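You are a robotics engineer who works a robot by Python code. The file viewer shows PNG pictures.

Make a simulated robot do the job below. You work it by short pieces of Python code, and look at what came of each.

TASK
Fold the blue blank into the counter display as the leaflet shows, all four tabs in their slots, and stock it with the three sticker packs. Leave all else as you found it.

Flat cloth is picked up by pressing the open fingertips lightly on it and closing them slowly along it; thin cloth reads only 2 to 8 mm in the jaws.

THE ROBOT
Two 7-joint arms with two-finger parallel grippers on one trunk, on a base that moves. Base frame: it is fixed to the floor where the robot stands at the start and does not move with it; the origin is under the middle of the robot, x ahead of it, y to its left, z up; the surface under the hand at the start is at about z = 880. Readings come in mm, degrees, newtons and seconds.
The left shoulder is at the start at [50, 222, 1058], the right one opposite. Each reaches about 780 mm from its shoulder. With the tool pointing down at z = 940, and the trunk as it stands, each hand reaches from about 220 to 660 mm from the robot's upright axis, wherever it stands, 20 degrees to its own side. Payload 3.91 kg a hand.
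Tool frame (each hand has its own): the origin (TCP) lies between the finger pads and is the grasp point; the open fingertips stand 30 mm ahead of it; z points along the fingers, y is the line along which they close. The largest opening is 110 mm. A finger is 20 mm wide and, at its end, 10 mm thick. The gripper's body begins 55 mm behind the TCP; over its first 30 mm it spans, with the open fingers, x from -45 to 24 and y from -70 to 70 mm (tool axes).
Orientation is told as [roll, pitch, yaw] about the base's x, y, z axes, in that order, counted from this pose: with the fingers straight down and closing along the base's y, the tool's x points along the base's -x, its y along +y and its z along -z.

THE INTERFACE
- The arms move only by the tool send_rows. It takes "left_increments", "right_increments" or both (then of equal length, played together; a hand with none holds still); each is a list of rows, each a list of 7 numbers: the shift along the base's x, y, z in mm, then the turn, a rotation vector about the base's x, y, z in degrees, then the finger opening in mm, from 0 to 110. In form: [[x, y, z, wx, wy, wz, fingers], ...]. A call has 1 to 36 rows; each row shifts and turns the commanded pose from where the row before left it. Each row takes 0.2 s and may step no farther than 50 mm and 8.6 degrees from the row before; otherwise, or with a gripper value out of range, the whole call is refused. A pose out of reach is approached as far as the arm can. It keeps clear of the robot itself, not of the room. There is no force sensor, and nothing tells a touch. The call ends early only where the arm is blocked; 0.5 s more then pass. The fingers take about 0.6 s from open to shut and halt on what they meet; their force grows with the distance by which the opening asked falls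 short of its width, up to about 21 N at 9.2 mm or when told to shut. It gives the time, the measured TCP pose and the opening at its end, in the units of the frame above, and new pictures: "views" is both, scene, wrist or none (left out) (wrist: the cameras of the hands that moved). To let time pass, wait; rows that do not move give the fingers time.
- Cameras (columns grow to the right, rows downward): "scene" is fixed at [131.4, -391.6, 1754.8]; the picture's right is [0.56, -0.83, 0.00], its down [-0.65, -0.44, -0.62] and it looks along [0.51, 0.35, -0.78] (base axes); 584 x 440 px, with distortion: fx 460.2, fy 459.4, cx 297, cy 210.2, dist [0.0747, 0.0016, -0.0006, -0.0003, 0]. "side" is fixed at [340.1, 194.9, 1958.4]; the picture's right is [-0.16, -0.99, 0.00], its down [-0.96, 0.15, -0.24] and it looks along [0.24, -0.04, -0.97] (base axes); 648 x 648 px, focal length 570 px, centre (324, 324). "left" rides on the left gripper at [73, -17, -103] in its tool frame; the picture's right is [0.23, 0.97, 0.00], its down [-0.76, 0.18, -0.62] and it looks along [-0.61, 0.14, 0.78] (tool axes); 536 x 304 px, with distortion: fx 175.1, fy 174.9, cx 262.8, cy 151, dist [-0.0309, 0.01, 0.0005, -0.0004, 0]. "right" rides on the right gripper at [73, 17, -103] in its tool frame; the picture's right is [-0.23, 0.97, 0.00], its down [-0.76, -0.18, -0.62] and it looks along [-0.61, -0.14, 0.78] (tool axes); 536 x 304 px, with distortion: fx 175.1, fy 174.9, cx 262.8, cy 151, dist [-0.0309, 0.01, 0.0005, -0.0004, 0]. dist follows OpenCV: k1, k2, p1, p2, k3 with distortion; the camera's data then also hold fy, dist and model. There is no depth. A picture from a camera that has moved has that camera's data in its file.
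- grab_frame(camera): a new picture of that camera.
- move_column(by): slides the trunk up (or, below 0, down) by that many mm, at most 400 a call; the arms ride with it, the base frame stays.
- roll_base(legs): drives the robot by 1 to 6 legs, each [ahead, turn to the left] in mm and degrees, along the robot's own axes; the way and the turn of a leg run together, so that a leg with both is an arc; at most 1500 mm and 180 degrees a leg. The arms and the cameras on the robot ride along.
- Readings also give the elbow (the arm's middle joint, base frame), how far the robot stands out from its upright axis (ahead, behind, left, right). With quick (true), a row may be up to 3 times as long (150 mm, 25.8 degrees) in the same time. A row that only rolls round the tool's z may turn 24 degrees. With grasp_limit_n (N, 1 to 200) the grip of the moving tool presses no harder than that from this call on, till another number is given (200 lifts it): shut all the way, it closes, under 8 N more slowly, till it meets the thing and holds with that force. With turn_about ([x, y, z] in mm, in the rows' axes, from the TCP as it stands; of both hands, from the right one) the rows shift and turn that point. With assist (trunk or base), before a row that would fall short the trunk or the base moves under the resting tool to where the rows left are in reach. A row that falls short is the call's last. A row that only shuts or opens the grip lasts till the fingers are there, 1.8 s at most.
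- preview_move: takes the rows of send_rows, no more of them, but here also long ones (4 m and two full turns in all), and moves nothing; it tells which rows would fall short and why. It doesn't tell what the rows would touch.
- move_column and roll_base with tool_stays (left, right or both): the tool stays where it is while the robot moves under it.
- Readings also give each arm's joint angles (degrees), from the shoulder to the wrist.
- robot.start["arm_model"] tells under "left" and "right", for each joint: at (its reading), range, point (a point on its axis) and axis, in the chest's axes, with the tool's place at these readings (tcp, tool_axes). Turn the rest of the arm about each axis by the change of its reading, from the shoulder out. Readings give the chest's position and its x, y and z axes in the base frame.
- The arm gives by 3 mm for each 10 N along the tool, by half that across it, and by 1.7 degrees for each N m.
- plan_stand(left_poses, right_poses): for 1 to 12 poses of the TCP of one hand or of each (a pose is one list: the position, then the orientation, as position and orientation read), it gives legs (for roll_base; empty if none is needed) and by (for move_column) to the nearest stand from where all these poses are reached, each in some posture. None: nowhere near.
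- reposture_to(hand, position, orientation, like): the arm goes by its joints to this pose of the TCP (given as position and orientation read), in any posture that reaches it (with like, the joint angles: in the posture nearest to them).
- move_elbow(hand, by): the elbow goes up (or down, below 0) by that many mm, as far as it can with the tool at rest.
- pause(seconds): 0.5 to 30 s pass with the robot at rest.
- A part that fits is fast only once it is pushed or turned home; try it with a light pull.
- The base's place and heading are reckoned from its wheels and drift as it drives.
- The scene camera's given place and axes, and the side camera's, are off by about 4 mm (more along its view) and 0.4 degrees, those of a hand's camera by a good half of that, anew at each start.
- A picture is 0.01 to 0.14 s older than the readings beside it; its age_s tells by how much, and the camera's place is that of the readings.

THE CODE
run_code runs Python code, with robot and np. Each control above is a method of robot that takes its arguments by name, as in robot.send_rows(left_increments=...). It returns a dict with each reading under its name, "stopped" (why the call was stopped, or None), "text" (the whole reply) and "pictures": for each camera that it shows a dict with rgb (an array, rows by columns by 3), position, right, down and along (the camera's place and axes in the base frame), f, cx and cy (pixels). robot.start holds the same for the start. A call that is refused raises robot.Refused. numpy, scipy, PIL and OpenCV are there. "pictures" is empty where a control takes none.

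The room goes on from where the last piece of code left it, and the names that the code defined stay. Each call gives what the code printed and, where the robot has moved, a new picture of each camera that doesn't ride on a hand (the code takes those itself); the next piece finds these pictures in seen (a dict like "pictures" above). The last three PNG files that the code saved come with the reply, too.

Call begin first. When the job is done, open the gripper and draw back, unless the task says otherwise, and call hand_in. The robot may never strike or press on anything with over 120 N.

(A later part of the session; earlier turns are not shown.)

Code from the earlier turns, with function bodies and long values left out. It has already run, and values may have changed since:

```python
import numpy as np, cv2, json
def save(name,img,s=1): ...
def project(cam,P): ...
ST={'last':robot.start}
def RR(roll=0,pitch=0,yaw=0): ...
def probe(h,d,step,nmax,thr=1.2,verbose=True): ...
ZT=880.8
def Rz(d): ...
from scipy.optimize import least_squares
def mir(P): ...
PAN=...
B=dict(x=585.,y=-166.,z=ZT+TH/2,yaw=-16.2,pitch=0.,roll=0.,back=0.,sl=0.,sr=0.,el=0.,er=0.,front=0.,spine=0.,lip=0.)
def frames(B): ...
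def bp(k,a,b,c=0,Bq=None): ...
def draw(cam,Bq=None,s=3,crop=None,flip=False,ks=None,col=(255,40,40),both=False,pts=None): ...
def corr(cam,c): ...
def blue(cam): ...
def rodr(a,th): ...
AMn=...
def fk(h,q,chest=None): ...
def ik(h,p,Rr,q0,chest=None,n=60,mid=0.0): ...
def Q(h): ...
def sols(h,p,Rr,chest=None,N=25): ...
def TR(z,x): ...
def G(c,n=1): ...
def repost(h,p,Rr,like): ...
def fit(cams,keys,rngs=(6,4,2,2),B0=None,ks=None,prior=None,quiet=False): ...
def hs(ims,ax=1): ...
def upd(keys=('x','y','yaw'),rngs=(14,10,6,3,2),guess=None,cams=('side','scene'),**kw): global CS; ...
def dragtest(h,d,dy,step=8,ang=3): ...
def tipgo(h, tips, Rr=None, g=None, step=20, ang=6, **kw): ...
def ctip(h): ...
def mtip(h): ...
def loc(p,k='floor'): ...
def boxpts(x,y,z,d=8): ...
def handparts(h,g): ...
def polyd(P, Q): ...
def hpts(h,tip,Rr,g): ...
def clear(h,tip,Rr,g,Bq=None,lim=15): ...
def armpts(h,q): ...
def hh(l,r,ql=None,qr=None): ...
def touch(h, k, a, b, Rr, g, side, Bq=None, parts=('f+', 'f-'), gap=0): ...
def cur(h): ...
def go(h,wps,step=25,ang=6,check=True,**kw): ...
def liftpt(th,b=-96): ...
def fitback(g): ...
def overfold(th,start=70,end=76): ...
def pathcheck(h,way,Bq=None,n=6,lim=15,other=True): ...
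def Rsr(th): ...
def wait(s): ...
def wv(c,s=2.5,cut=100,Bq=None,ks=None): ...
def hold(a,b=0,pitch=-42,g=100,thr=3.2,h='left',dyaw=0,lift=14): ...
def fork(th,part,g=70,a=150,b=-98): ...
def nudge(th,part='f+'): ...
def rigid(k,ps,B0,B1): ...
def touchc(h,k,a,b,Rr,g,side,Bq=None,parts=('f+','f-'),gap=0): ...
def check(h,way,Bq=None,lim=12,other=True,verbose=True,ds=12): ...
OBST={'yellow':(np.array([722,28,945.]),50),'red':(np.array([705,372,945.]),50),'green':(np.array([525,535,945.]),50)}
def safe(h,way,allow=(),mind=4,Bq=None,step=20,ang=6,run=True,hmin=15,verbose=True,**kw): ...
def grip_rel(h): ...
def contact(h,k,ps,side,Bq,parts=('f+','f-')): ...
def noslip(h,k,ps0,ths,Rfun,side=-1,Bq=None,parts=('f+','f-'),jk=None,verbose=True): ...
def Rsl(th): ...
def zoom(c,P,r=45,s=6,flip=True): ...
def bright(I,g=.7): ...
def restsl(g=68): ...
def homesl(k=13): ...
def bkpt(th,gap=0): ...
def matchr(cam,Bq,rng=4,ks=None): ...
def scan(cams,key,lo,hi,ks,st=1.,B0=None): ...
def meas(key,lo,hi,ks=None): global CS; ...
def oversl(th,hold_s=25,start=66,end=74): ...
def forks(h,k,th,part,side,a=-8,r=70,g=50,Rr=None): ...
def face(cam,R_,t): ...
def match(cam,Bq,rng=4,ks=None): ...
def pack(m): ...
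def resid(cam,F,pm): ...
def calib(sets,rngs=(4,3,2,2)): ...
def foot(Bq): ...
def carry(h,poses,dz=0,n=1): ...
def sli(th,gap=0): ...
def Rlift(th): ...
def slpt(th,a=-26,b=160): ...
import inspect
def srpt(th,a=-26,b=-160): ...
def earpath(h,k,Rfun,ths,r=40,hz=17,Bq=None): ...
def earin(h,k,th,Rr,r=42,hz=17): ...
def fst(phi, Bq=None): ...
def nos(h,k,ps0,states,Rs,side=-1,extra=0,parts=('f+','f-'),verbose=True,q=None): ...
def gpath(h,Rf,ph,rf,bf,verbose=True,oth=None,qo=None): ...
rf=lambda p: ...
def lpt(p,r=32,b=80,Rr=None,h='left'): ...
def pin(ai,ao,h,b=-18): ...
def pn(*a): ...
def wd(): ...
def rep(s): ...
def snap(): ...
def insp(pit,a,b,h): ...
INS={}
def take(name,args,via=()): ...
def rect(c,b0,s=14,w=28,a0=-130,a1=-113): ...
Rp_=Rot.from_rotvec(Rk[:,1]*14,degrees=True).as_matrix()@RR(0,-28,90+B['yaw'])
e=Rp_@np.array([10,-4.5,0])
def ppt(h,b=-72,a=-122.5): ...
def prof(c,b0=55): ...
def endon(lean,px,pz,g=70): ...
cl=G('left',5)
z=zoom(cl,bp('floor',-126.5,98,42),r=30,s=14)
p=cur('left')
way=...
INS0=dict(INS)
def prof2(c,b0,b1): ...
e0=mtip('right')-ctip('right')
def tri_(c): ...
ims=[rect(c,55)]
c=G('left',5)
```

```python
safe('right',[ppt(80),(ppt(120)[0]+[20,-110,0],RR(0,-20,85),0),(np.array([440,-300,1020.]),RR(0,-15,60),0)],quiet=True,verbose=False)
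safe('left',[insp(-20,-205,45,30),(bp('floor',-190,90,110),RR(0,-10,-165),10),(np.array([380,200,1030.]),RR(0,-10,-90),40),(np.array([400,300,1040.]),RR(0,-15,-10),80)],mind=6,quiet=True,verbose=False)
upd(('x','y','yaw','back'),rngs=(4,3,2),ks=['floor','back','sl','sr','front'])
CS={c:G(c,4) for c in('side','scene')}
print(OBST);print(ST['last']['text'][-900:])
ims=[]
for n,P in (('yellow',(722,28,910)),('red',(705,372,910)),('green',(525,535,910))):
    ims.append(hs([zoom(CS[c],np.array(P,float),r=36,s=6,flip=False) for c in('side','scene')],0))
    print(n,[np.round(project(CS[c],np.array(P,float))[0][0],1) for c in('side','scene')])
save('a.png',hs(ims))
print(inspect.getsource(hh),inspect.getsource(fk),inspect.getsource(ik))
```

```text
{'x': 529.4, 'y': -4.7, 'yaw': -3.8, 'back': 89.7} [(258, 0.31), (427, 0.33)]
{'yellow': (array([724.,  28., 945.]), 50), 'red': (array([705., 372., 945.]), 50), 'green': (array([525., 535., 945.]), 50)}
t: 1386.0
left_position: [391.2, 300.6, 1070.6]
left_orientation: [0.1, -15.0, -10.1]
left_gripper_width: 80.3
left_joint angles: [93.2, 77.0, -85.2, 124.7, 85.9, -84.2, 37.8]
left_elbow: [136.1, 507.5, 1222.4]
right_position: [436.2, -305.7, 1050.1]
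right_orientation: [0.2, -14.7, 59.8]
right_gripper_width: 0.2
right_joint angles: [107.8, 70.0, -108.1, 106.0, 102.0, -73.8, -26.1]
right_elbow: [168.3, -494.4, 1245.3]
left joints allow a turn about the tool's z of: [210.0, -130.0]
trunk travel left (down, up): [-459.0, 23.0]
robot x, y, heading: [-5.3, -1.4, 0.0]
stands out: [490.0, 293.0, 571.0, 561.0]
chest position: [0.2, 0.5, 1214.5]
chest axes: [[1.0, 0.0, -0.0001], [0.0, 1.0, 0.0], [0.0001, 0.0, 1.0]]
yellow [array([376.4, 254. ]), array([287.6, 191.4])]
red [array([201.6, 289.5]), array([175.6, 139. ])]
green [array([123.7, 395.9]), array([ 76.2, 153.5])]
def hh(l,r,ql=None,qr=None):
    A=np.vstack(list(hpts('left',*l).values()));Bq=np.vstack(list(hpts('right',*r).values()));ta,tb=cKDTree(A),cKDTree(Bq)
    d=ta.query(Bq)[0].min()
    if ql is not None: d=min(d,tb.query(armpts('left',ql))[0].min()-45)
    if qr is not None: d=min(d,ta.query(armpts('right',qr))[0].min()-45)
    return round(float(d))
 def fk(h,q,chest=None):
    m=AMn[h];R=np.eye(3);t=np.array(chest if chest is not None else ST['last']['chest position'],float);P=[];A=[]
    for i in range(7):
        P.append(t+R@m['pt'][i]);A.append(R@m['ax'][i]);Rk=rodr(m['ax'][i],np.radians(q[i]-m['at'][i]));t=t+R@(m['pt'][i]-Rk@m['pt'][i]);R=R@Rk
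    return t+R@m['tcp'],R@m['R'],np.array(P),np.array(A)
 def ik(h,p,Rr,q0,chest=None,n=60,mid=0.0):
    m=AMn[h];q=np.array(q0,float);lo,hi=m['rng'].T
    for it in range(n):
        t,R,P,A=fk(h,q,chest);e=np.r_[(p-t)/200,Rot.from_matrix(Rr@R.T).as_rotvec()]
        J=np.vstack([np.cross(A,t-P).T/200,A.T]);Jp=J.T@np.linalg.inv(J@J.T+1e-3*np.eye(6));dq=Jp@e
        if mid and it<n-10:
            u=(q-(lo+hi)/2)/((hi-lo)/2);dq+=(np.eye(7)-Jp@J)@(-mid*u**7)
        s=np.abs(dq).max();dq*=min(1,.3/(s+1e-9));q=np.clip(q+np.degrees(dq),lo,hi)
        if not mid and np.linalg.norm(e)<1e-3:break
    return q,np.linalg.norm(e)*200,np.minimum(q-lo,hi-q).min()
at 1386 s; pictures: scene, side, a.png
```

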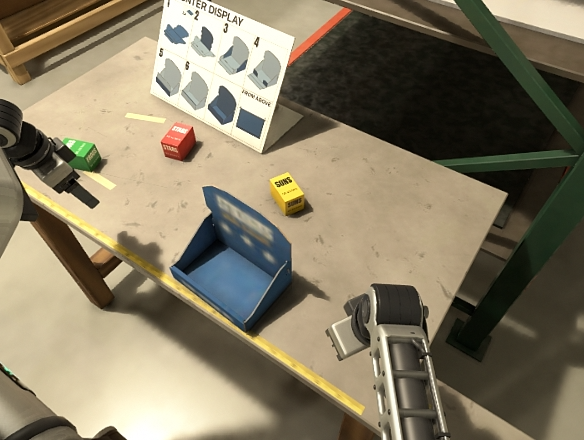

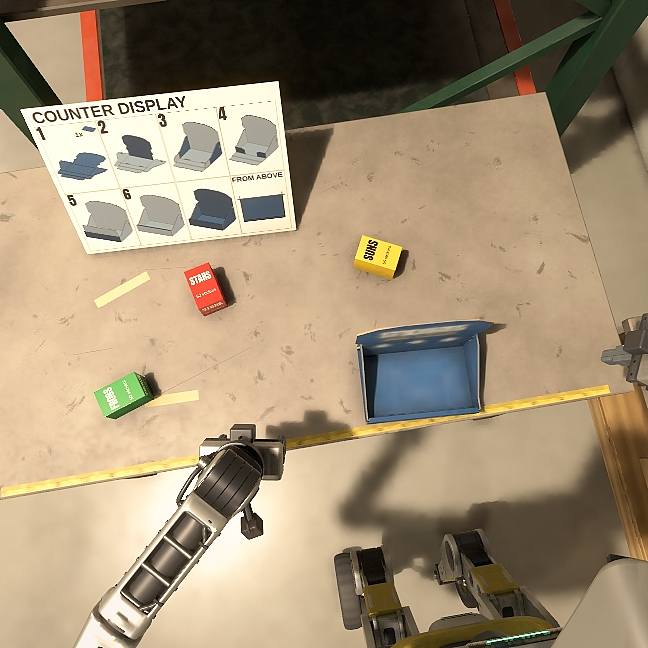

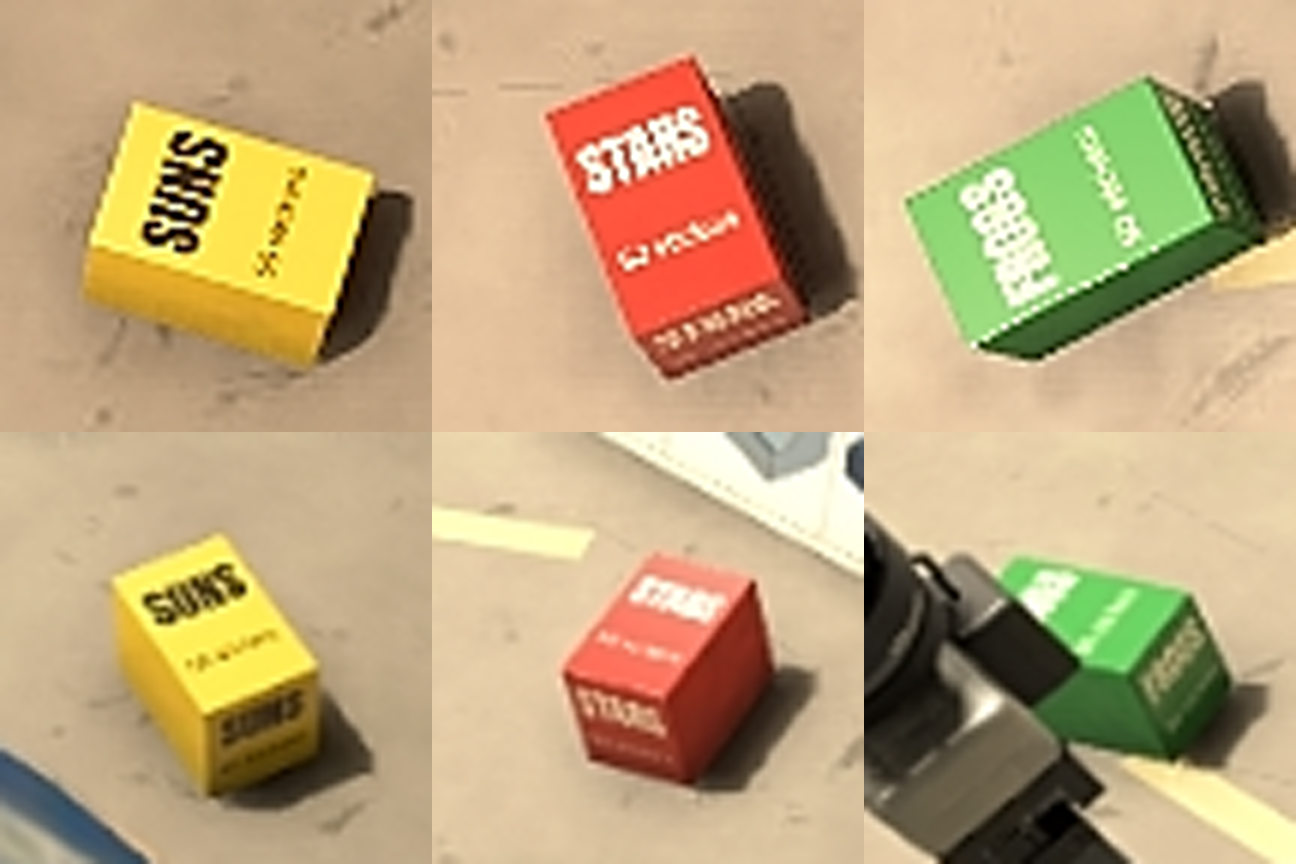

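```python
def corners(x,y,hd,L,W,H,z0=None):
    z0=ZT if z0 is None else z0
    return np.array([[x,y,z0]+Rz(hd)@np.array([i*L/2,j*W/2,k*H]) for i in(-1,1) for j in(-1,1) for k in(0,1)])
obs={'yellow':((722,28,910),0,64,[(133,99),(377,172),(333,312),(90,240),(83,298),(315,370)],[(220,533),(318,666),(205,715),(111,579),(210,797),(320,748),(120,665)]),
'red':((705,372,910),432,15,[(545,114),(693,54),(785,279),(635,341),(668,380),(808,321)],[(657,552),(757,577),(673,702),(563,672),(589,760),(693,786),(775,668)]),
'green':((525,535,910),864,108,[(905,203),(1148,76),(1215,220),(972,346),(1033,363),(1268,240)],[(1017,555),(1195,592),(1130,682),(1172,760),(1233,672)])}
D=[]
for n,(P,ox,hd,s1,s2) in obs.items():
    for c,pts,oy in(('side',s1,0),('scene',s2,432)):
        u=project(CS[c],np.array(P,float))[0][0];o=np.array([int(u[0])-36,int(u[1])-36]);D.append((n,c,o+(np.array(pts)-[ox,oy]+.5)/6-.5))
names=list(obs)
def f(x):
    r=[]
    for n,c,uv in D:
        i=names.index(n);pr=project(CS[c],corners(*x[3+3*i:6+3*i],*x[:3]))[0];d=uv[:,None]-pr[None];j=np.linalg.norm(d,axis=2).argmin(1);r.append(d[np.arange(len(uv)),j].ravel())
    return np.concatenate(r)
s=least_squares(f,[78,50,60,722,28,64,705,372,15,525,535,108],loss='soft_l1');print(np.round(s.x,1),np.abs(s.fun).mean(),np.abs(s.fun).max())
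PD=s.x[:3];PK={n:s.x[3+3*i:6+3*i].copy() for i,n in enumerate(names)}
print(AMn['left']['rng'])
```

```text
[ 80.1  50.   50.7 717.5  27.5  63.2 706.  363.9  14.5 526.9 534.8 109.4] 0.3645638789436353 1.4026805854692839
[[ -66.  170.]
 [ -23.  147.]
 [-147.  147.]
 [   2.  144.]
 [-164.  164.]
 [-115.  115.]
 [-172.  172.]]
at 1386 s; pictures: none, as the robot has not moved
```

```python
def armclear(h,q,Bq=None):
    P=armpts(h,q)[:15];F=frames(Bq or B);d=999
    for k,ps in PAN.items():
        Rk,tk=F[k];Lc=(P-tk)@Rk;d=min(d,np.hypot(np.maximum(polyd(ps[0],Lc[:,:2]),0),Lc[:,2]).min())
    return round(d-48)
def ev(h,tip,Rr,g,q0=None,Bq=None,lim=30):
    q,e_,m=ik(h,tip-Rr[:,2]*30,Rr,Q(h) if q0 is None else q0,mid=.1,n=150)
    return f"{np.round(tip)} {clear(h,tip,Rr,g,Bq,lim)} arm {armclear(h,q,Bq)} ik {e_:.1f} mg {m:.0f} {np.round(q).astype(int).tolist()}"
def gp(n,yaw,pit,hz=26,back=0):
    Rr=RR(0,pit,yaw);c=np.array([*PK[n][:2],ZT+hz]);return c+Rr[:,2]*(12-back),Rr
for pit in(-30,-38,-45):print('Y',pit,ev('left',*gp('yellow',PK['yellow'][2]-90,pit,30),104))
for pit in(25,32,40):print('Yf',pit,ev('left',*gp('yellow',PK['yellow'][2]-270,pit,30),104,q0=np.array([70,20,-80,50,90,-60,-160.])))
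for pit in(-20,-25,-30):print('R',pit,ev('left',*gp('red',PK['red'][2],pit,33),75))
for yaw,pit in((109.4,0),(109.4,-10),(-70.6,0),(109.4,-20)):print('G',yaw,pit,ev('left',*gp('green',yaw,pit,33),75))
for pit in(0,-10,-20,-25):
    Rr=RR(0,pit,B['yaw']);print('T',pit,ev('left',bp('floor',-55,60,34)+Rr[:,2]*12,Rr,60,lim=20))
```

```text
Y -30 [723.  25. 900.] {'f+:table': 14.6, 'f-:table': 14.6, 'wrist:back': 29.2, 'cam:back': 15.3, 'cam:sl': 20.9} arm -23 ik 30.1 mg 0 [76, -13, -86, 2, 90, -49, -15]
Y -38 [724.  24. 901.] {'f+:table': 14.4, 'f-:table': 14.4, 'wrist:back': 0.3, 'cam:back': 6.1, 'cam:sl': 3.2} arm -21 ik 0.0 mg 9 [74, -8, -76, 11, 78, -40, -11]
Y -45 [725.  24. 902.] {'f+:table': 14.4, 'f-:table': 14.4, 'wrist:back': 0.0, 'cam:back': 0.7, 'cam:sl': 0.3} arm -29 ik 0.0 mg 26 [71, 3, -80, 33, 68, -34, 6]
Yf 25 [722.  25. 900.] {'f+:table': 14.9, 'f-:table': 14.9} arm -16 ik 85.8 mg 7 [77, -5, -92, 19, 88, -54, -165]
Yf 32 [723.  25. 901.] {'f+:table': 14.5, 'f-:table': 14.5, 'wrist:back': 21.6} arm -18 ik 77.1 mg 3 [76, -3, -92, 22, 87, -45, -169]
Yf 40 [724.  24. 902.] {'f+:table': 14.4, 'f-:table': 14.4, 'wrist:back': 0.0} arm -20 ik 34.6 mg 0 [76, -2, -93, 22, 88, -36, -172]
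R -20 [710. 365. 903.] {'f+:table': 18.3, 'f-:table': 18.3} arm 188 ik 25.5 mg 20 [79, 22, -94, 22, 89, -58, 16]
R -25 [711. 365. 903.] {'f+:table': 17.9, 'f-:table': 17.9} arm 185 ik 9.1 mg 19 [78, 22, -91, 21, 84, -54, 16]
R -30 [712. 365. 903.] {'f+:table': 17.6, 'f-:table': 17.6} arm 185 ik 0.0 mg 24 [75, 24, -78, 26, 69, -52, 20]
G 109.4 0 [527. 535. 902.] {'f+:table': 21.0, 'f-:table': 21.0} arm 361 ik 0.0 mg 27 [77, 47, -82, 29, 87, -81, 91]
G 109.4 -10 [526. 537. 902.] {'f+:table': 19.4, 'f-:table': 19.4} arm 339 ik 0.0 mg 33 [77, 46, -85, 35, 79, -82, 99]
G -70.6 0 [527. 535. 902.] {'f+:table': 21.0, 'f-:table': 21.0} arm 361 ik 0.0 mg 27 [77, 47, -83, 29, 88, -81, -89]
G 109.4 -20 [526. 539. 903.] {'f+:table': 18.3, 'f-:table': 18.3} arm 310 ik 0.0 mg 31 [77, 44, -87, 38, 70, -84, 106]
T 0 [478.  59. 904.] {'f+:sl': 0.5, 'body:back': 9.5, 'body:sl': 13.6, 'wrist:back': 12.9} arm 21 ik 0.0 mg 34 [82, 20, -95, 82, 83, -81, 60]
T -10 [481.  59. 904.] {'f+:floor': 19.4, 'f+:sl': 0.6, 'f-:floor': 19.4} arm 52 ik 0.0 mg 37 [80, 23, -94, 92, 71, -78, 68]
T -20 [483.  58. 904.] {'f+:floor': 18.3, 'f+:sl': 0.6, 'f-:floor': 18.3} arm 82 ik 0.0 mg 38 [77, 26, -93, 101, 57, -77, 75]
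T -25 [484.  58. 905.] {'f+:floor': 17.9, 'f+:sl': 0.6, 'f+:table': 19.6, 'f-:floor': 17.9, 'f-:table': 19.6} arm 98 ik 0.0 mg 37 [75, 27, -93, 104, 50, -78, 79]
at 1386 s; pictures: none, as the robot has not moved
```

```python
for x,y,yaw in((555,-110,-4),(555,-90,-8)):
    Bq=dict(B,x=x,y=y,yaw=yaw);print(x,y)
    for pit in(-42,-48):print('Y',pit,ev('left',*gp('yellow',PK['yellow'][2]-90,pit,30),104,Bq=Bq,lim=50))
    for pit in(-15,-30):
        for b in(58,-58):
            Rr=RR(0,pit,yaw);print('T',pit,b,ev('left',bp('floor',-55,b,34,Bq)+Rr[:,2]*12,Rr,58,Bq=Bq,lim=15))
    print('H',ev('right',bp('back',167,-15,0,Bq),RR(0,0,90+yaw),0,Bq=Bq,lim=1))
```

```text
555 -110
Y -42 [725.  24. 902.] {'f+:table': 14.4, 'f-:table': 14.4, 'body:back': 29.7, 'body:sl': 33.0, 'wrist:back': 48.6, 'cam:table': 43.5} arm 45 ik 0.0 mg 23 [72, 0, -79, 27, 71, -37, 1]
Y -48 [725.  23. 903.] {'f+:table': 14.5, 'f-:table': 14.5, 'body:back': 29.2, 'body:sl': 29.5, 'wrist:back': 48.7, 'cam:table': 27.8} arm 47 ik 0.0 mg 28 [70, 5, -81, 37, 64, -31, 10]
T -15 58 [507. -49. 904.] {'f+:sl': 0.3} arm 67 ik 0.0 mg 26 [78, 3, -93, 74, 66, -78, 70]
T -15 -58 [ 499. -164.  904.] {'f-:sr': 0.2} arm 67 ik 0.0 mg 2 [76, -21, -90, 45, 63, -78, 65]
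T -30 58 [510. -49. 905.] {'f+:sl': 0.3} arm 113 ik 0.0 mg 30 [74, 7, -93, 86, 45, -78, 82]
T -30 -58 [ 502. -164.  905.] {'f-:sr': 0.2} arm 113 ik 0.0 mg 7 [71, -16, -91, 61, 42, -78, 78]
H [ 555. -125. 1049.] {'f+:back': 0.0, 'f-:back': 0.0} arm 135 ik 0.0 mg 25 [101, 21, -99, 65, 101, -90, -43]
555 -90
Y -42 [725.  24. 902.] {'f+:table': 14.4, 'f-:table': 14.4, 'body:back': 12.3, 'body:sl': 16.3, 'wrist:back': 28.1, 'wrist:sl': 39.0, 'cam:back': 35.4, 'cam:sl': 36.3, 'cam:table': 43.5} arm 25 ik 0.0 mg 23 [72, 0, -79, 27, 71, -37, 1]
Y -48 [725.  23. 903.] {'f+:table': 14.5, 'f-:table': 14.5, 'body:back': 10.6, 'body:sl': 13.3, 'wrist:back': 28.1, 'wrist:sl': 37.4, 'cam:back': 35.5, 'cam:sl': 37.4, 'cam:table': 27.8} arm 27 ik 0.0 mg 28 [70, 5, -81, 37, 64, -31, 10]
T -15 58 [512. -25. 904.] {'f+:sl': 0.3} arm 67 ik 0.0 mg 31 [78, 8, -93, 78, 66, -77, 65]
T -15 -58 [ 496. -140.  904.] {'f-:sr': 0.2} arm 67 ik 0.0 mg 9 [76, -14, -91, 56, 64, -78, 65]
T -30 58 [515. -26. 905.] {'f+:sl': 0.3} arm 113 ik 0.0 mg 35 [73, 12, -92, 90, 44, -76, 76]
T -30 -58 [ 498. -141.  905.] {'f-:sr': 0.2} arm 113 ik 0.0 mg 14 [72, -9, -91, 71, 43, -78, 77]
H [ 554. -105. 1049.] {'f+:back': 0.0, 'f-:back': 0.0} arm 135 ik 0.0 mg 25 [101, 18, -99, 63, 102, -90, -37]
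at 1386 s; pictures: none, as the robot has not moved
```

```python
Rh=RR(0,0,B['yaw']+90);top_=bp('back',167,-10,0)
safe('right',[(np.array([500,-170,1120.]),Rh,30),(top_+[0,0,65],Rh,30),(top_,Rh,30)],allow=('back',),quiet=True,verbose=False)
er=mtip('right')-ctip('right');print(er)
t=top_-[er[0],0,0]
tipgo('right',[(t,Rh,14),(t,Rh,7),(t,Rh,0)],quiet=True);wait(.8);print(wd())
W=carry('right',[(B['x']+2,B['y']-10,B['yaw']),(536,-118,-2)],dz=.8)
tipgo('right',W,step=10,quiet=True);wait(.5)
upd(('x','y','yaw'),rngs=(8,4,3,2),guess={'x':536,'y':-118,'yaw':-2},ks=['floor','back','sl','sr','front'])
save('a.png',hs([draw(CS['side'],s=3,crop='auto',both=True),draw(CS['scene'],s=3,crop='auto',both=True)],0))
```

```text
[ 0.54862838  1.72851007 -0.54744864]
(80.3, 2.2)
{'x': 534.4, 'y': -118.2, 'yaw': -2.2} [(361, 0.4), (131, 0.37)]
at 1396 s; pictures: scene, side, a.png
```

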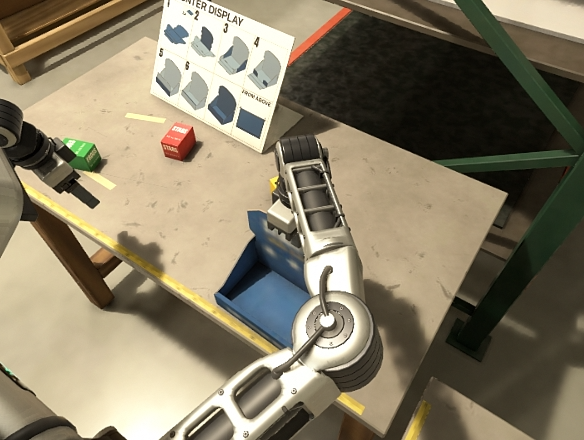

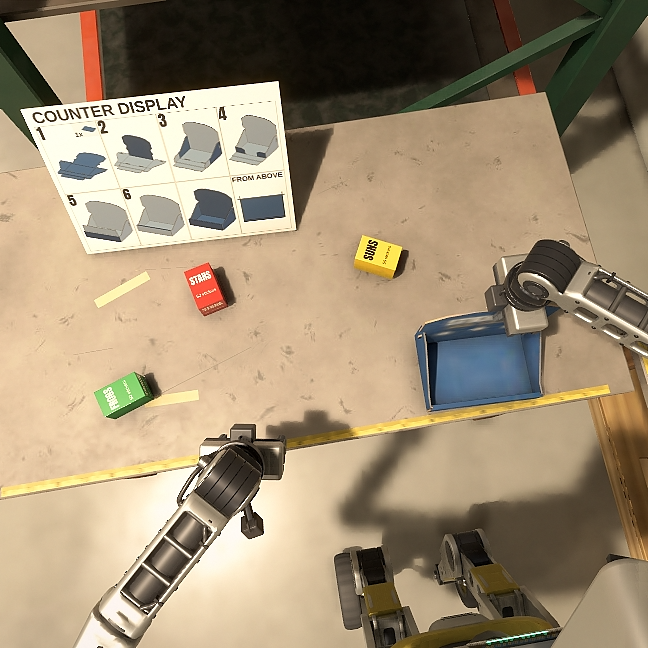

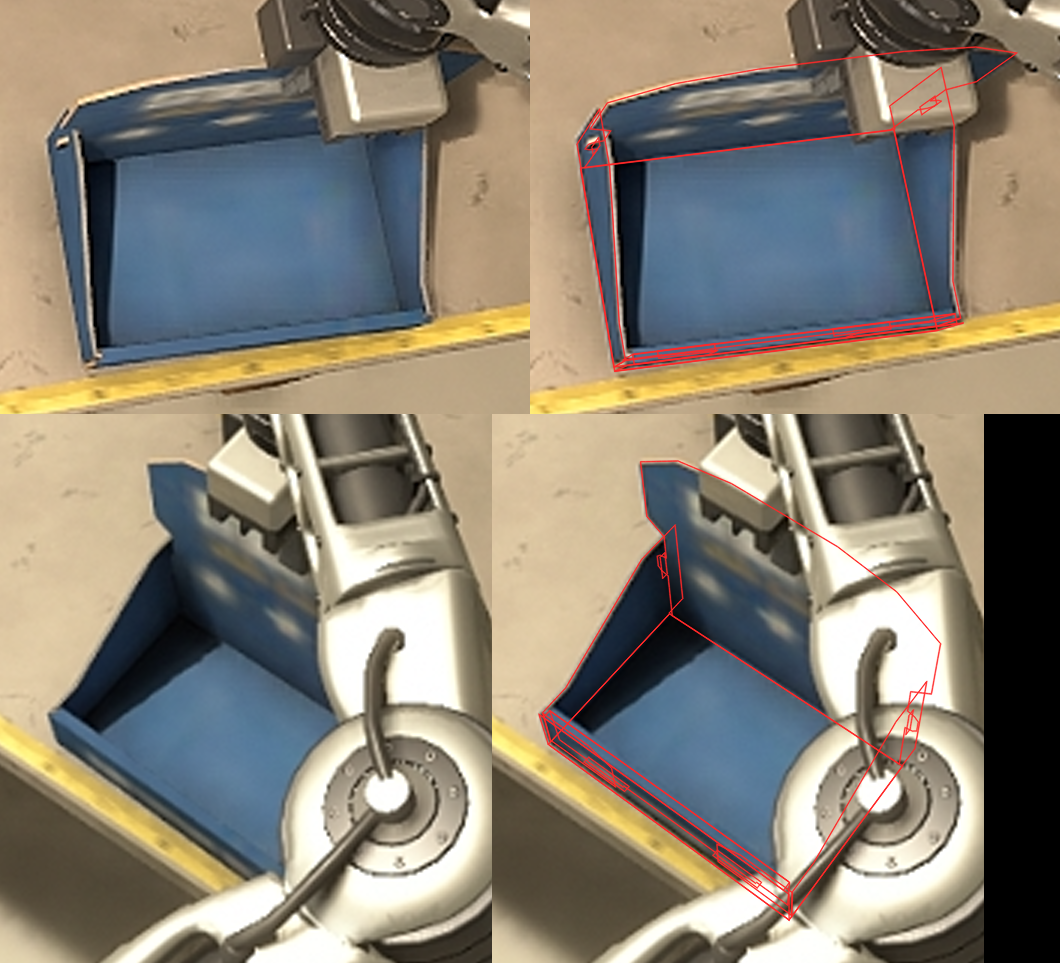

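```python
def boxdraw(c,names=None,s=2.5,cut=60,z0=None):
    im=cv2.resize(c['rgb'],None,fx=s,fy=s,interpolation=cv2.INTER_CUBIC)
    for n in names or PK:
        C=corners(*PK[n],*PD,z0=z0);uv,z=project(c,C)
        if (z<20).any():continue
        uv=(uv+.5)*s-.5
        for i in range(8):
            for b_ in(1,2,4):
                if i<i^b_:cv2.line(im,tuple(np.round(uv[i]*16).astype(int)),tuple(np.round(uv[i^b_]*16).astype(int)),(255,0,255),1,cv2.LINE_AA,4)
    return im[::-1,::-1][int(cut*s):] if cut is not None else im
for n in PK:OBST[n]=(np.array([*PK[n][:2],ZT+52]),48)
tY,RY=gp('yellow',PK['yellow'][2]-90,-45,28)
way=[(np.array([540,200,1010.]),RR(0,-35,-20),108),(tY-RY[:,2]*70+[0,0,25],RY,108),(tY-RY[:,2]*55,RY,108)]
safe('left',way,allow=('yellow',),quiet=True)
print(mtip('left')-ctip('left'),ST['last']['left_joint angles'])
save('a.png',boxdraw(G('left')))
```

```text
left 0 [ 540.  200. 1010.] {} ik 0.0 mg 20 hh 222 [81, 56, -83, 109, 65, -62, 37]
  left 1 [681.  46. 975.] {} ik 0.0 mg 37 hh 102 [73, 20, -77, 67, 55, -48, 25]
  left 2 [690.  41. 939.] {} ik 0.0 mg 40 hh 107 [70, 17, -77, 60, 54, -44, 22]
[-1.01690567 -1.75056379  2.54502242] [76.6, 17.2, -89.6, 60.1, 61.7, -38.4, 27.4]
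at 1401 s; pictures: scene, side, a.png
```

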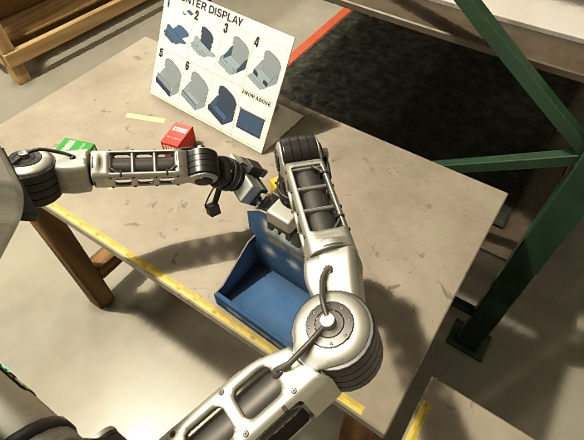

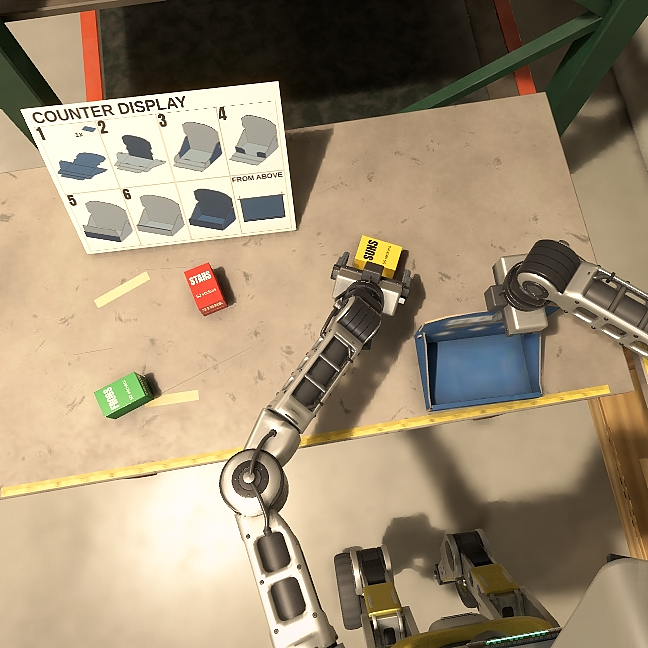

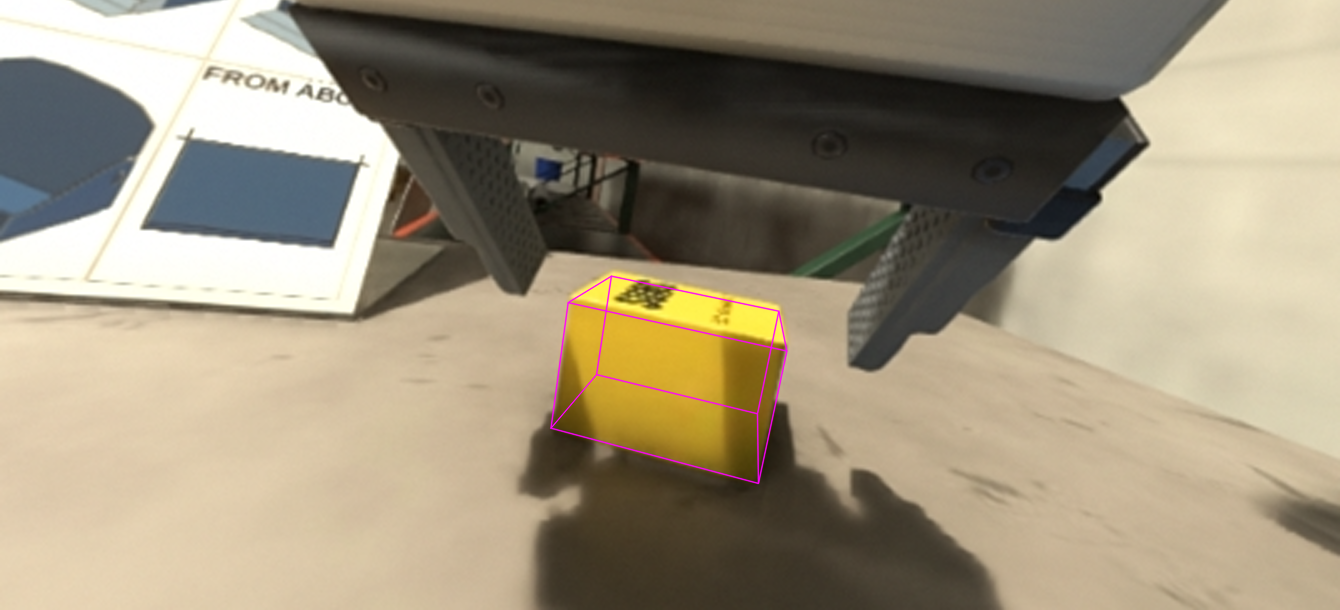

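```python
eL=mtip('left')-ctip('left')
safe('left',[(tY-eL,RY,108)],allow=('yellow',),step=12,quiet=True,verbose=False)
print(mtip('left')-tY)
t=ctip('left')
tipgo('left',[(t,RY,88),(t,RY,82),(t,RY,73)],quiet=True);wait(.8);print(wd())
zg=mtip('left')[2]
del OBST['yellow']
RS=RR(0,-45,-90);cS=np.array([505,240,ZT+28]);tS=cS+RS[:,2]*12
safe('left',[(t+[-8,4,30],RY,73),(np.array([630,130,955.]),RR(0,-45,-45),73),(tS+[0,0,40],RS,73),(tS+[0,0,10],RS,73)],step=15,quiet=True)
print(wd(),mtip('left')-ctip('left'),zg)
save('a.png',boxdraw(G('left'),['red']))
```

```text
[-0.94918903 -0.15345962 -0.2637486 ]
(79.1, 2.2)
  left 0 [718.  29. 928.] {} ik 0.0 mg 29 hh 116 [74, 9, -85, 43, 68, -36, 14]
  left 1 [630. 130. 955.] {} ik 0.0 mg 35 hh 124 [68, 39, -74, 78, 82, -43, -13]
  left 2 [505. 232. 940.] {} ik 0.0 mg 35 hh 215 [54, 50, -54, 72, 111, -80, -80]
  left 3 [505. 232. 910.] {} ik 0.0 mg 36 hh 360 [51, 48, -53, 69, 110, -78, -83]
(79.1, 2.2) [-1.3668365  -3.21708166  1.46246637] 899.9513907775423
at 1410 s; pictures: scene, side, a.png
```

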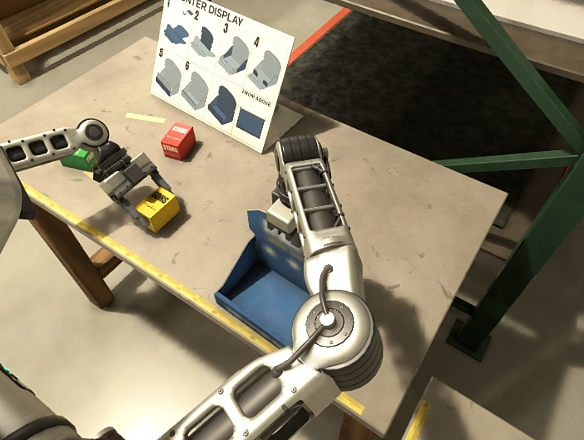

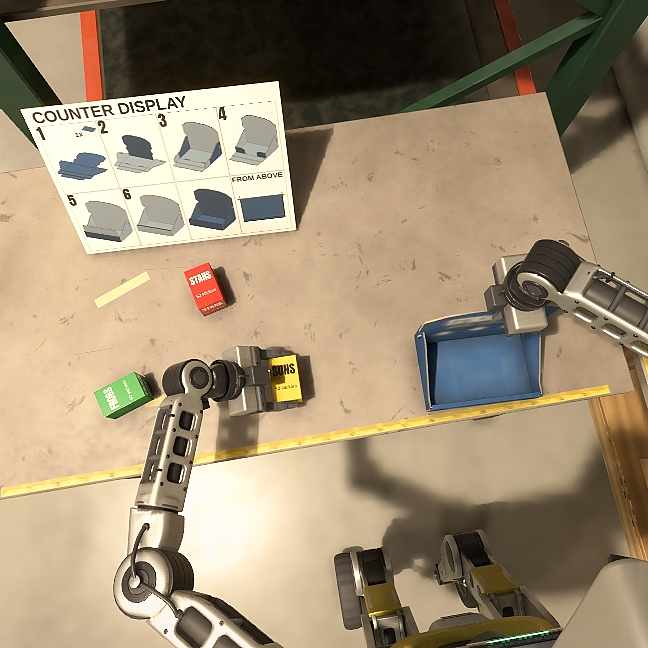

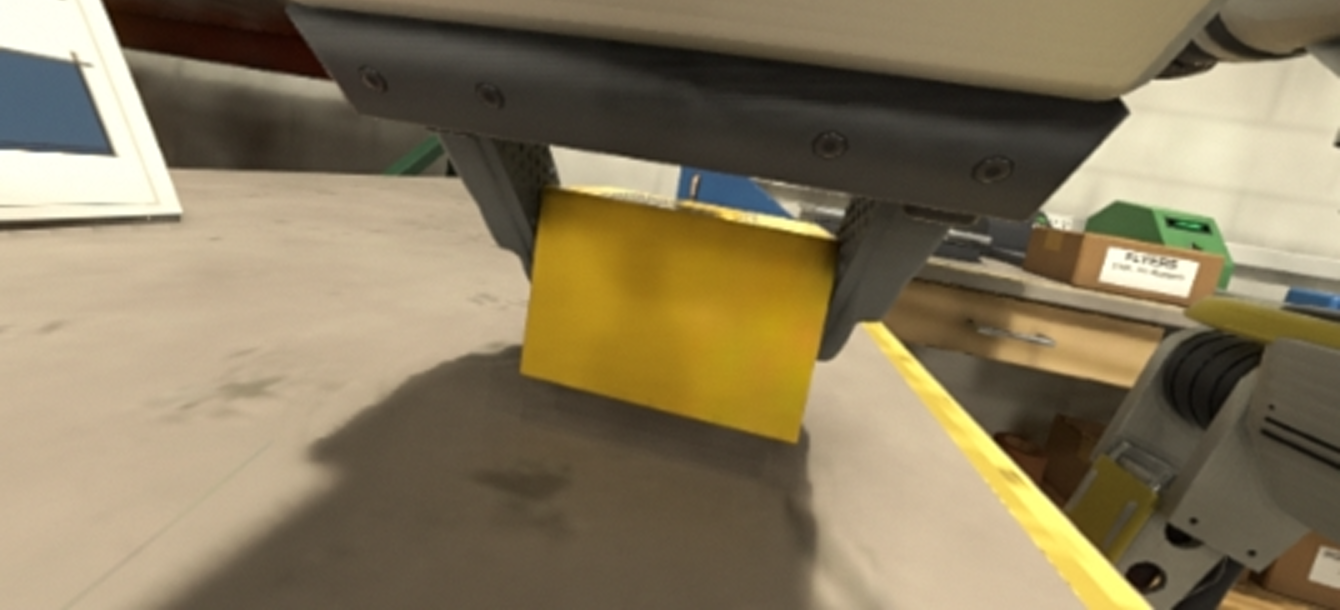

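```python
eL=mtip('left')-ctip('left')
tipgo('left',[(np.array([*tS[:2],zg+2-eL[2]]),RS,73)],step=4,quiet=True)
probe('left',[0,0,-1],1.2,5,thr=1.2,verbose=False);print(mtip('left'),zg)
t=ctip('left');c=mtip('left')-RS[:,2]*12;PK['yellow']=np.array([c[0],c[1],0.])
tipgo('left',[(t+[0,0,.7],RS,84),(t+[0,0,.7],RS,104)],quiet=True);wait(.5)
OBST['yellow']=(np.array([*PK['yellow'][:2],ZT+53]),48)
safe('left',[(t-RS[:,2]*40+[0,0,15],RS,104),(t+[0,50,110],RR(0,-30,-70),90),(np.array([450,330,1030.]),RR(0,-15,-10),75)],allow=('yellow',),quiet=True,verbose=False)
W=carry('right',[(B['x']+3,B['y']+10,B['yaw']),(562,25,0)],dz=0)
safe('right',W,allow=('back',),step=10,quiet=True,Bq=dict(B,x=2000),verbose=False);wait(.5)
t,Rr,g=cur('right')
tipgo('right',[(t-[0,0,.8],Rr,0),(t-[0,0,.8],Rr,12),(t,Rr,30)],quiet=True);wait(.5)
B.update(x=562,y=25,yaw=0)
safe('right',[(t+[-3,0,62],Rr,30),(np.array([480,-180,1120.]),Rr,30),(np.array([420,-280,1040.]),RR(0,-15,50),30)],allow=('back',),quiet=True,verbose=False)
upd(('x','y','yaw','back'),rngs=(8,4,3,2),ks=['floor','back','sl','sr','front']);print(meas('sl',84,96),meas('sr',84,96))
save('a.png',hs([draw(CS['side'],s=3,crop='auto',both=True),draw(CS['scene'],s=3,crop='auto',both=True)],0));save('b.png',boxdraw(G('left')))
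```

```text
[504.33290347 229.93488351 902.14038985] 899.9513907775423
{'x': 564.2, 'y': 24.7, 'yaw': -0.3, 'back': 89.9} [(249, 0.24), (383, 0.31)]
sl 90.1 n 39
sr 90.0 n 88
90.08258476559269 89.95751293216264
at 1428 s; pictures: scene, side, a.png, b.png
```

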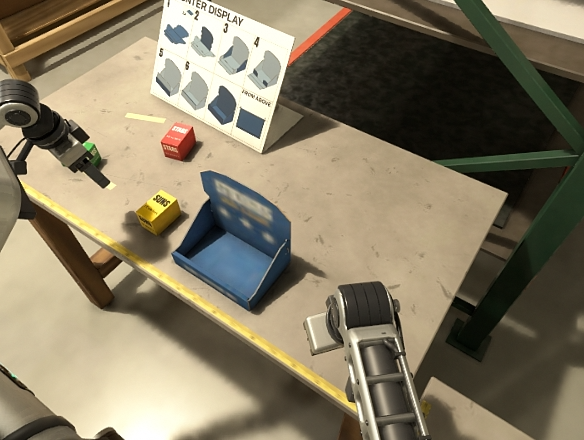

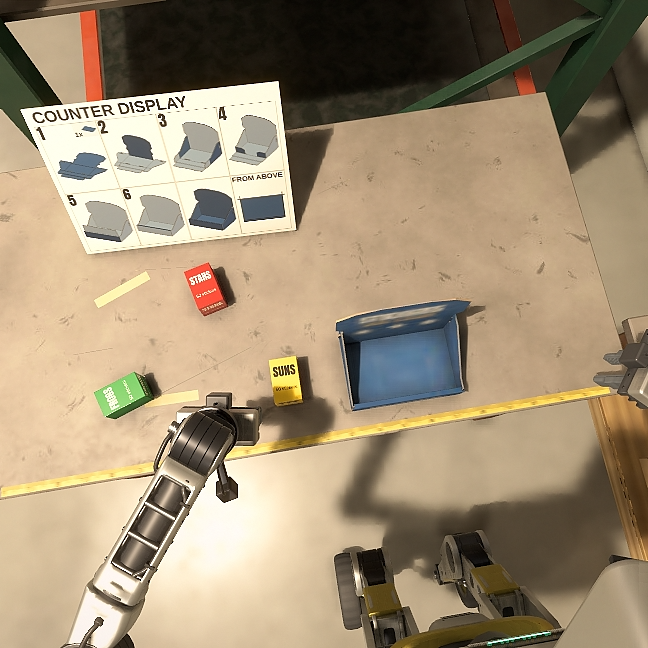

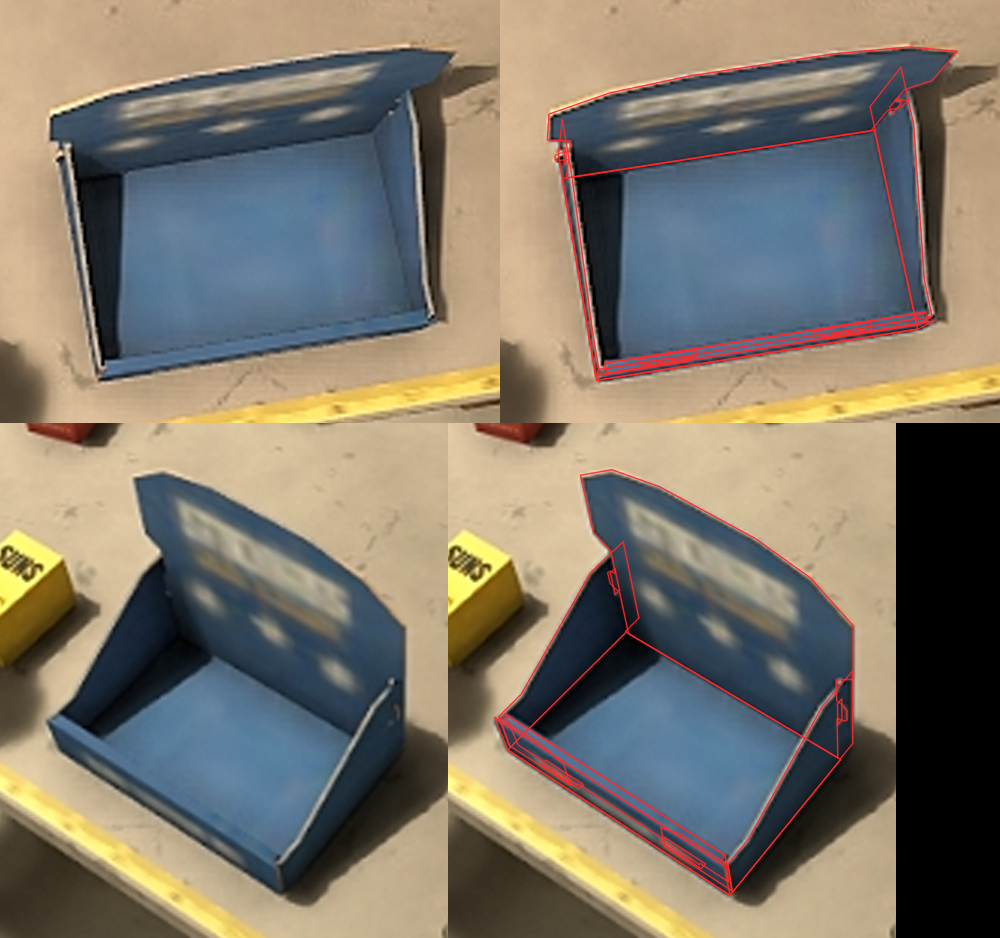

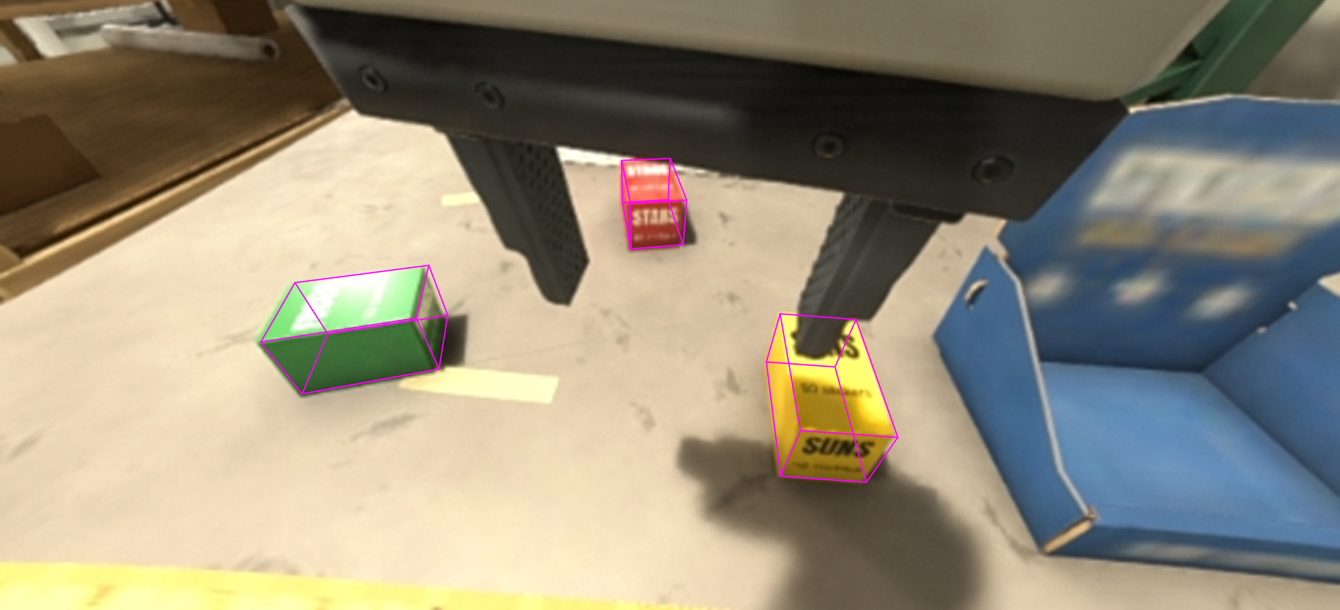

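```python
PD[2]=51.5
HELD={}
if 'handparts0' not in globals():handparts0=handparts
def handparts(h,g):
    d=handparts0(h,g)
    if h in HELD:d=dict(d,pack=HELD[h])
    return d
def pick(n,pit,hz=31,pre=True):
    tp,Rr=gp(n,PK[n][2],pit,hz)
    wait(.3);eL=mtip('left')-ctip('left')
    safe('left',[(tp-eL,Rr,76)],allow=(n,),step=12,quiet=True,verbose=False)
    err=mtip('left')-tp;t=ctip('left')
    if abs(err@Rr[:,1])>1.2:t=t-Rr[:,1]*(err@Rr[:,1])
    tipgo('left',[(t,Rr,58),(t,Rr,52),(t,Rr,43)],quiet=True);wait(.8)
    m=mtip('left');c=np.array([*PK[n][:2],ZT]);c=c+Rr[:,1]*((m-c)@Rr[:,1])
    P=boxpts((-PD[0]/2,PD[0]/2),(-PD[1]/2,PD[1]/2),(0,PD[2]),8)@Rz(PK[n][2]).T+c
    HELD['left']=(P-m)@Rr+[0,0,30];OBST.pop(n);GR[n]=(Rr.T@(c-m),pit)
    print(n,'err',np.round(err,1),wd(),np.round(GR[n][0],1));return t,Rr
GR={}
def over(n,a,b,h):
    off,pit=GR[n];Rr=RR(0,pit,B['yaw']);return (bp('floor',a,b,1.15+h)-Rr@off,Rr,43)
tp,Rr=gp('yellow',PK['yellow'][2],-18,31)
safe('left',[(tp+[-20,10,90],Rr,76),(tp-Rr[:,2]*45,Rr,76)],allow=('yellow',),quiet=True,verbose=False)
save('b.png',boxdraw(G('left')))
```

```text
at 1430 s; pictures: scene, side, b.png
```

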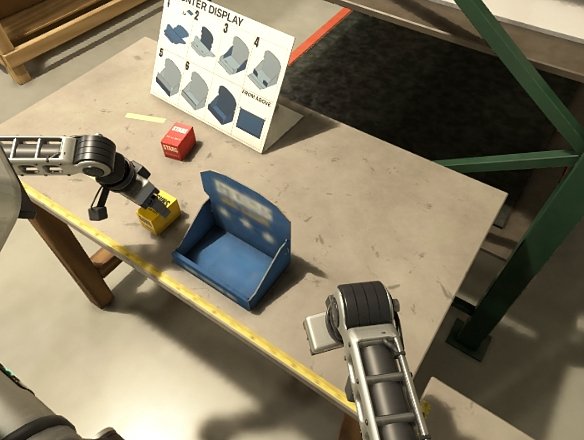

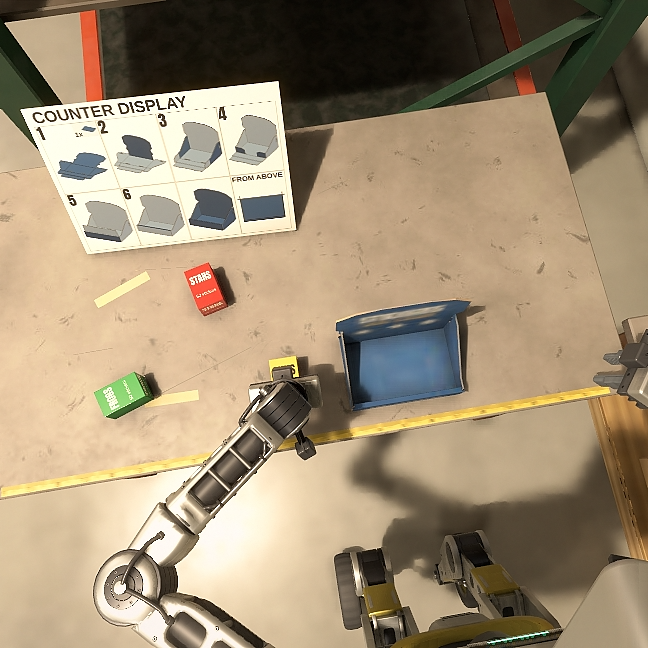

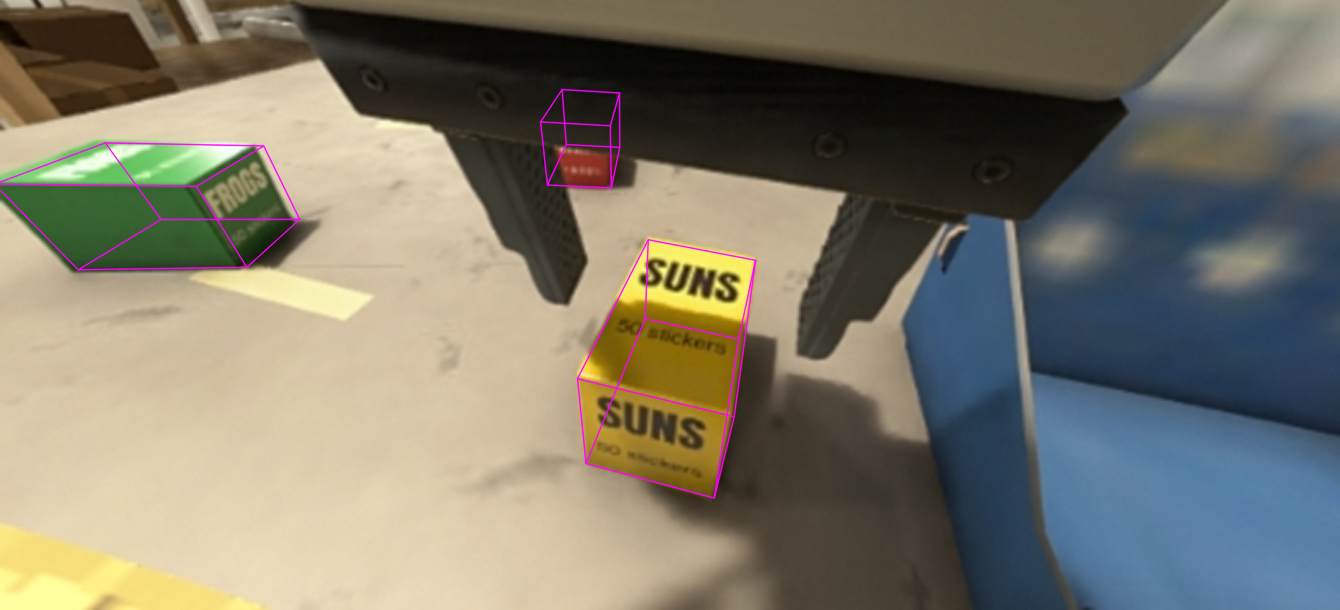

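```python
t,Rr=pick('yellow',-18,36)
safe('left',[(t+[0,0,25],Rr,43)],allow=('table',),step=10,quiet=True,verbose=False)
safe('left',[(t+[-15,0,120],Rr,43),over('yellow',-75,-50,115),over('yellow',-63,-51,70),over('yellow',-62,-51,15)],step=15,quiet=True)
print(wd(),mtip('left')-ctip('left'))
save('b.png',wv(G('left'),cut=60))
```

```text
Traceback (most recent call last):
  File "code154", line 1, in <module>
    t,Rr=pick('yellow',-18,36)
         ~~~~^^^^^^^^^^^^^^^^^
  File "code153", line 10, in pick
    wait(.3);eL=mtip('left')-ctip('left')
    ~~~~^^^^
  File "code41", line 2, in wait
    def wait(s): ST['last']=robot.pause(seconds=s)
                            ~~~~~~~~~~~^^^^^^^^^^^
Refused: 0.3 is not a number from 0.5 to 30
at 1430 s; pictures: none, as the robot has not moved
```

```python
def wait(s): ST['last']=robot.pause(seconds=max(.5,s))
t,Rr=pick('yellow',-18,36)
safe('left',[(t+[0,0,25],Rr,43)],allow=('table',),step=10,quiet=True,verbose=False)
safe('left',[(t+[-15,0,120],Rr,43),over('yellow',-75,-50,115),over('yellow',-63,-51,70),over('yellow',-62,-51,15)],step=15,quiet=True)
print(wd(),mtip('left')-ctip('left'))
save('b.png',wv(G('left'),cut=60))
```

```text
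yellow err [-0.8  1.3 -0.4] (49.1, 30.3) [11.1  0.  22.3]
  left 0 [ 493.  241. 1022.] {} ik 0.0 mg 32 hh 393 [88, 56, -84, 109, 76, -83, 53]
  left 1 [ 493.  -25. 1022.] {} ik 0.0 mg 32 hh 135 [98, 9, -97, 88, 80, -81, 80]
  left 2 [505. -26. 977.] {} ik 0.0 mg 31 hh 138 [93, 8, -99, 85, 76, -78, 79]
  left 3 [506. -26. 922.] {} ik 0.0 mg 31 hh 143 [85, 8, -99, 82, 68, -76, 79]
(49.1, 30.3) [-1.02069692 -3.68889851  1.93179448]
at 1442 s; pictures: scene, side, b.png
```

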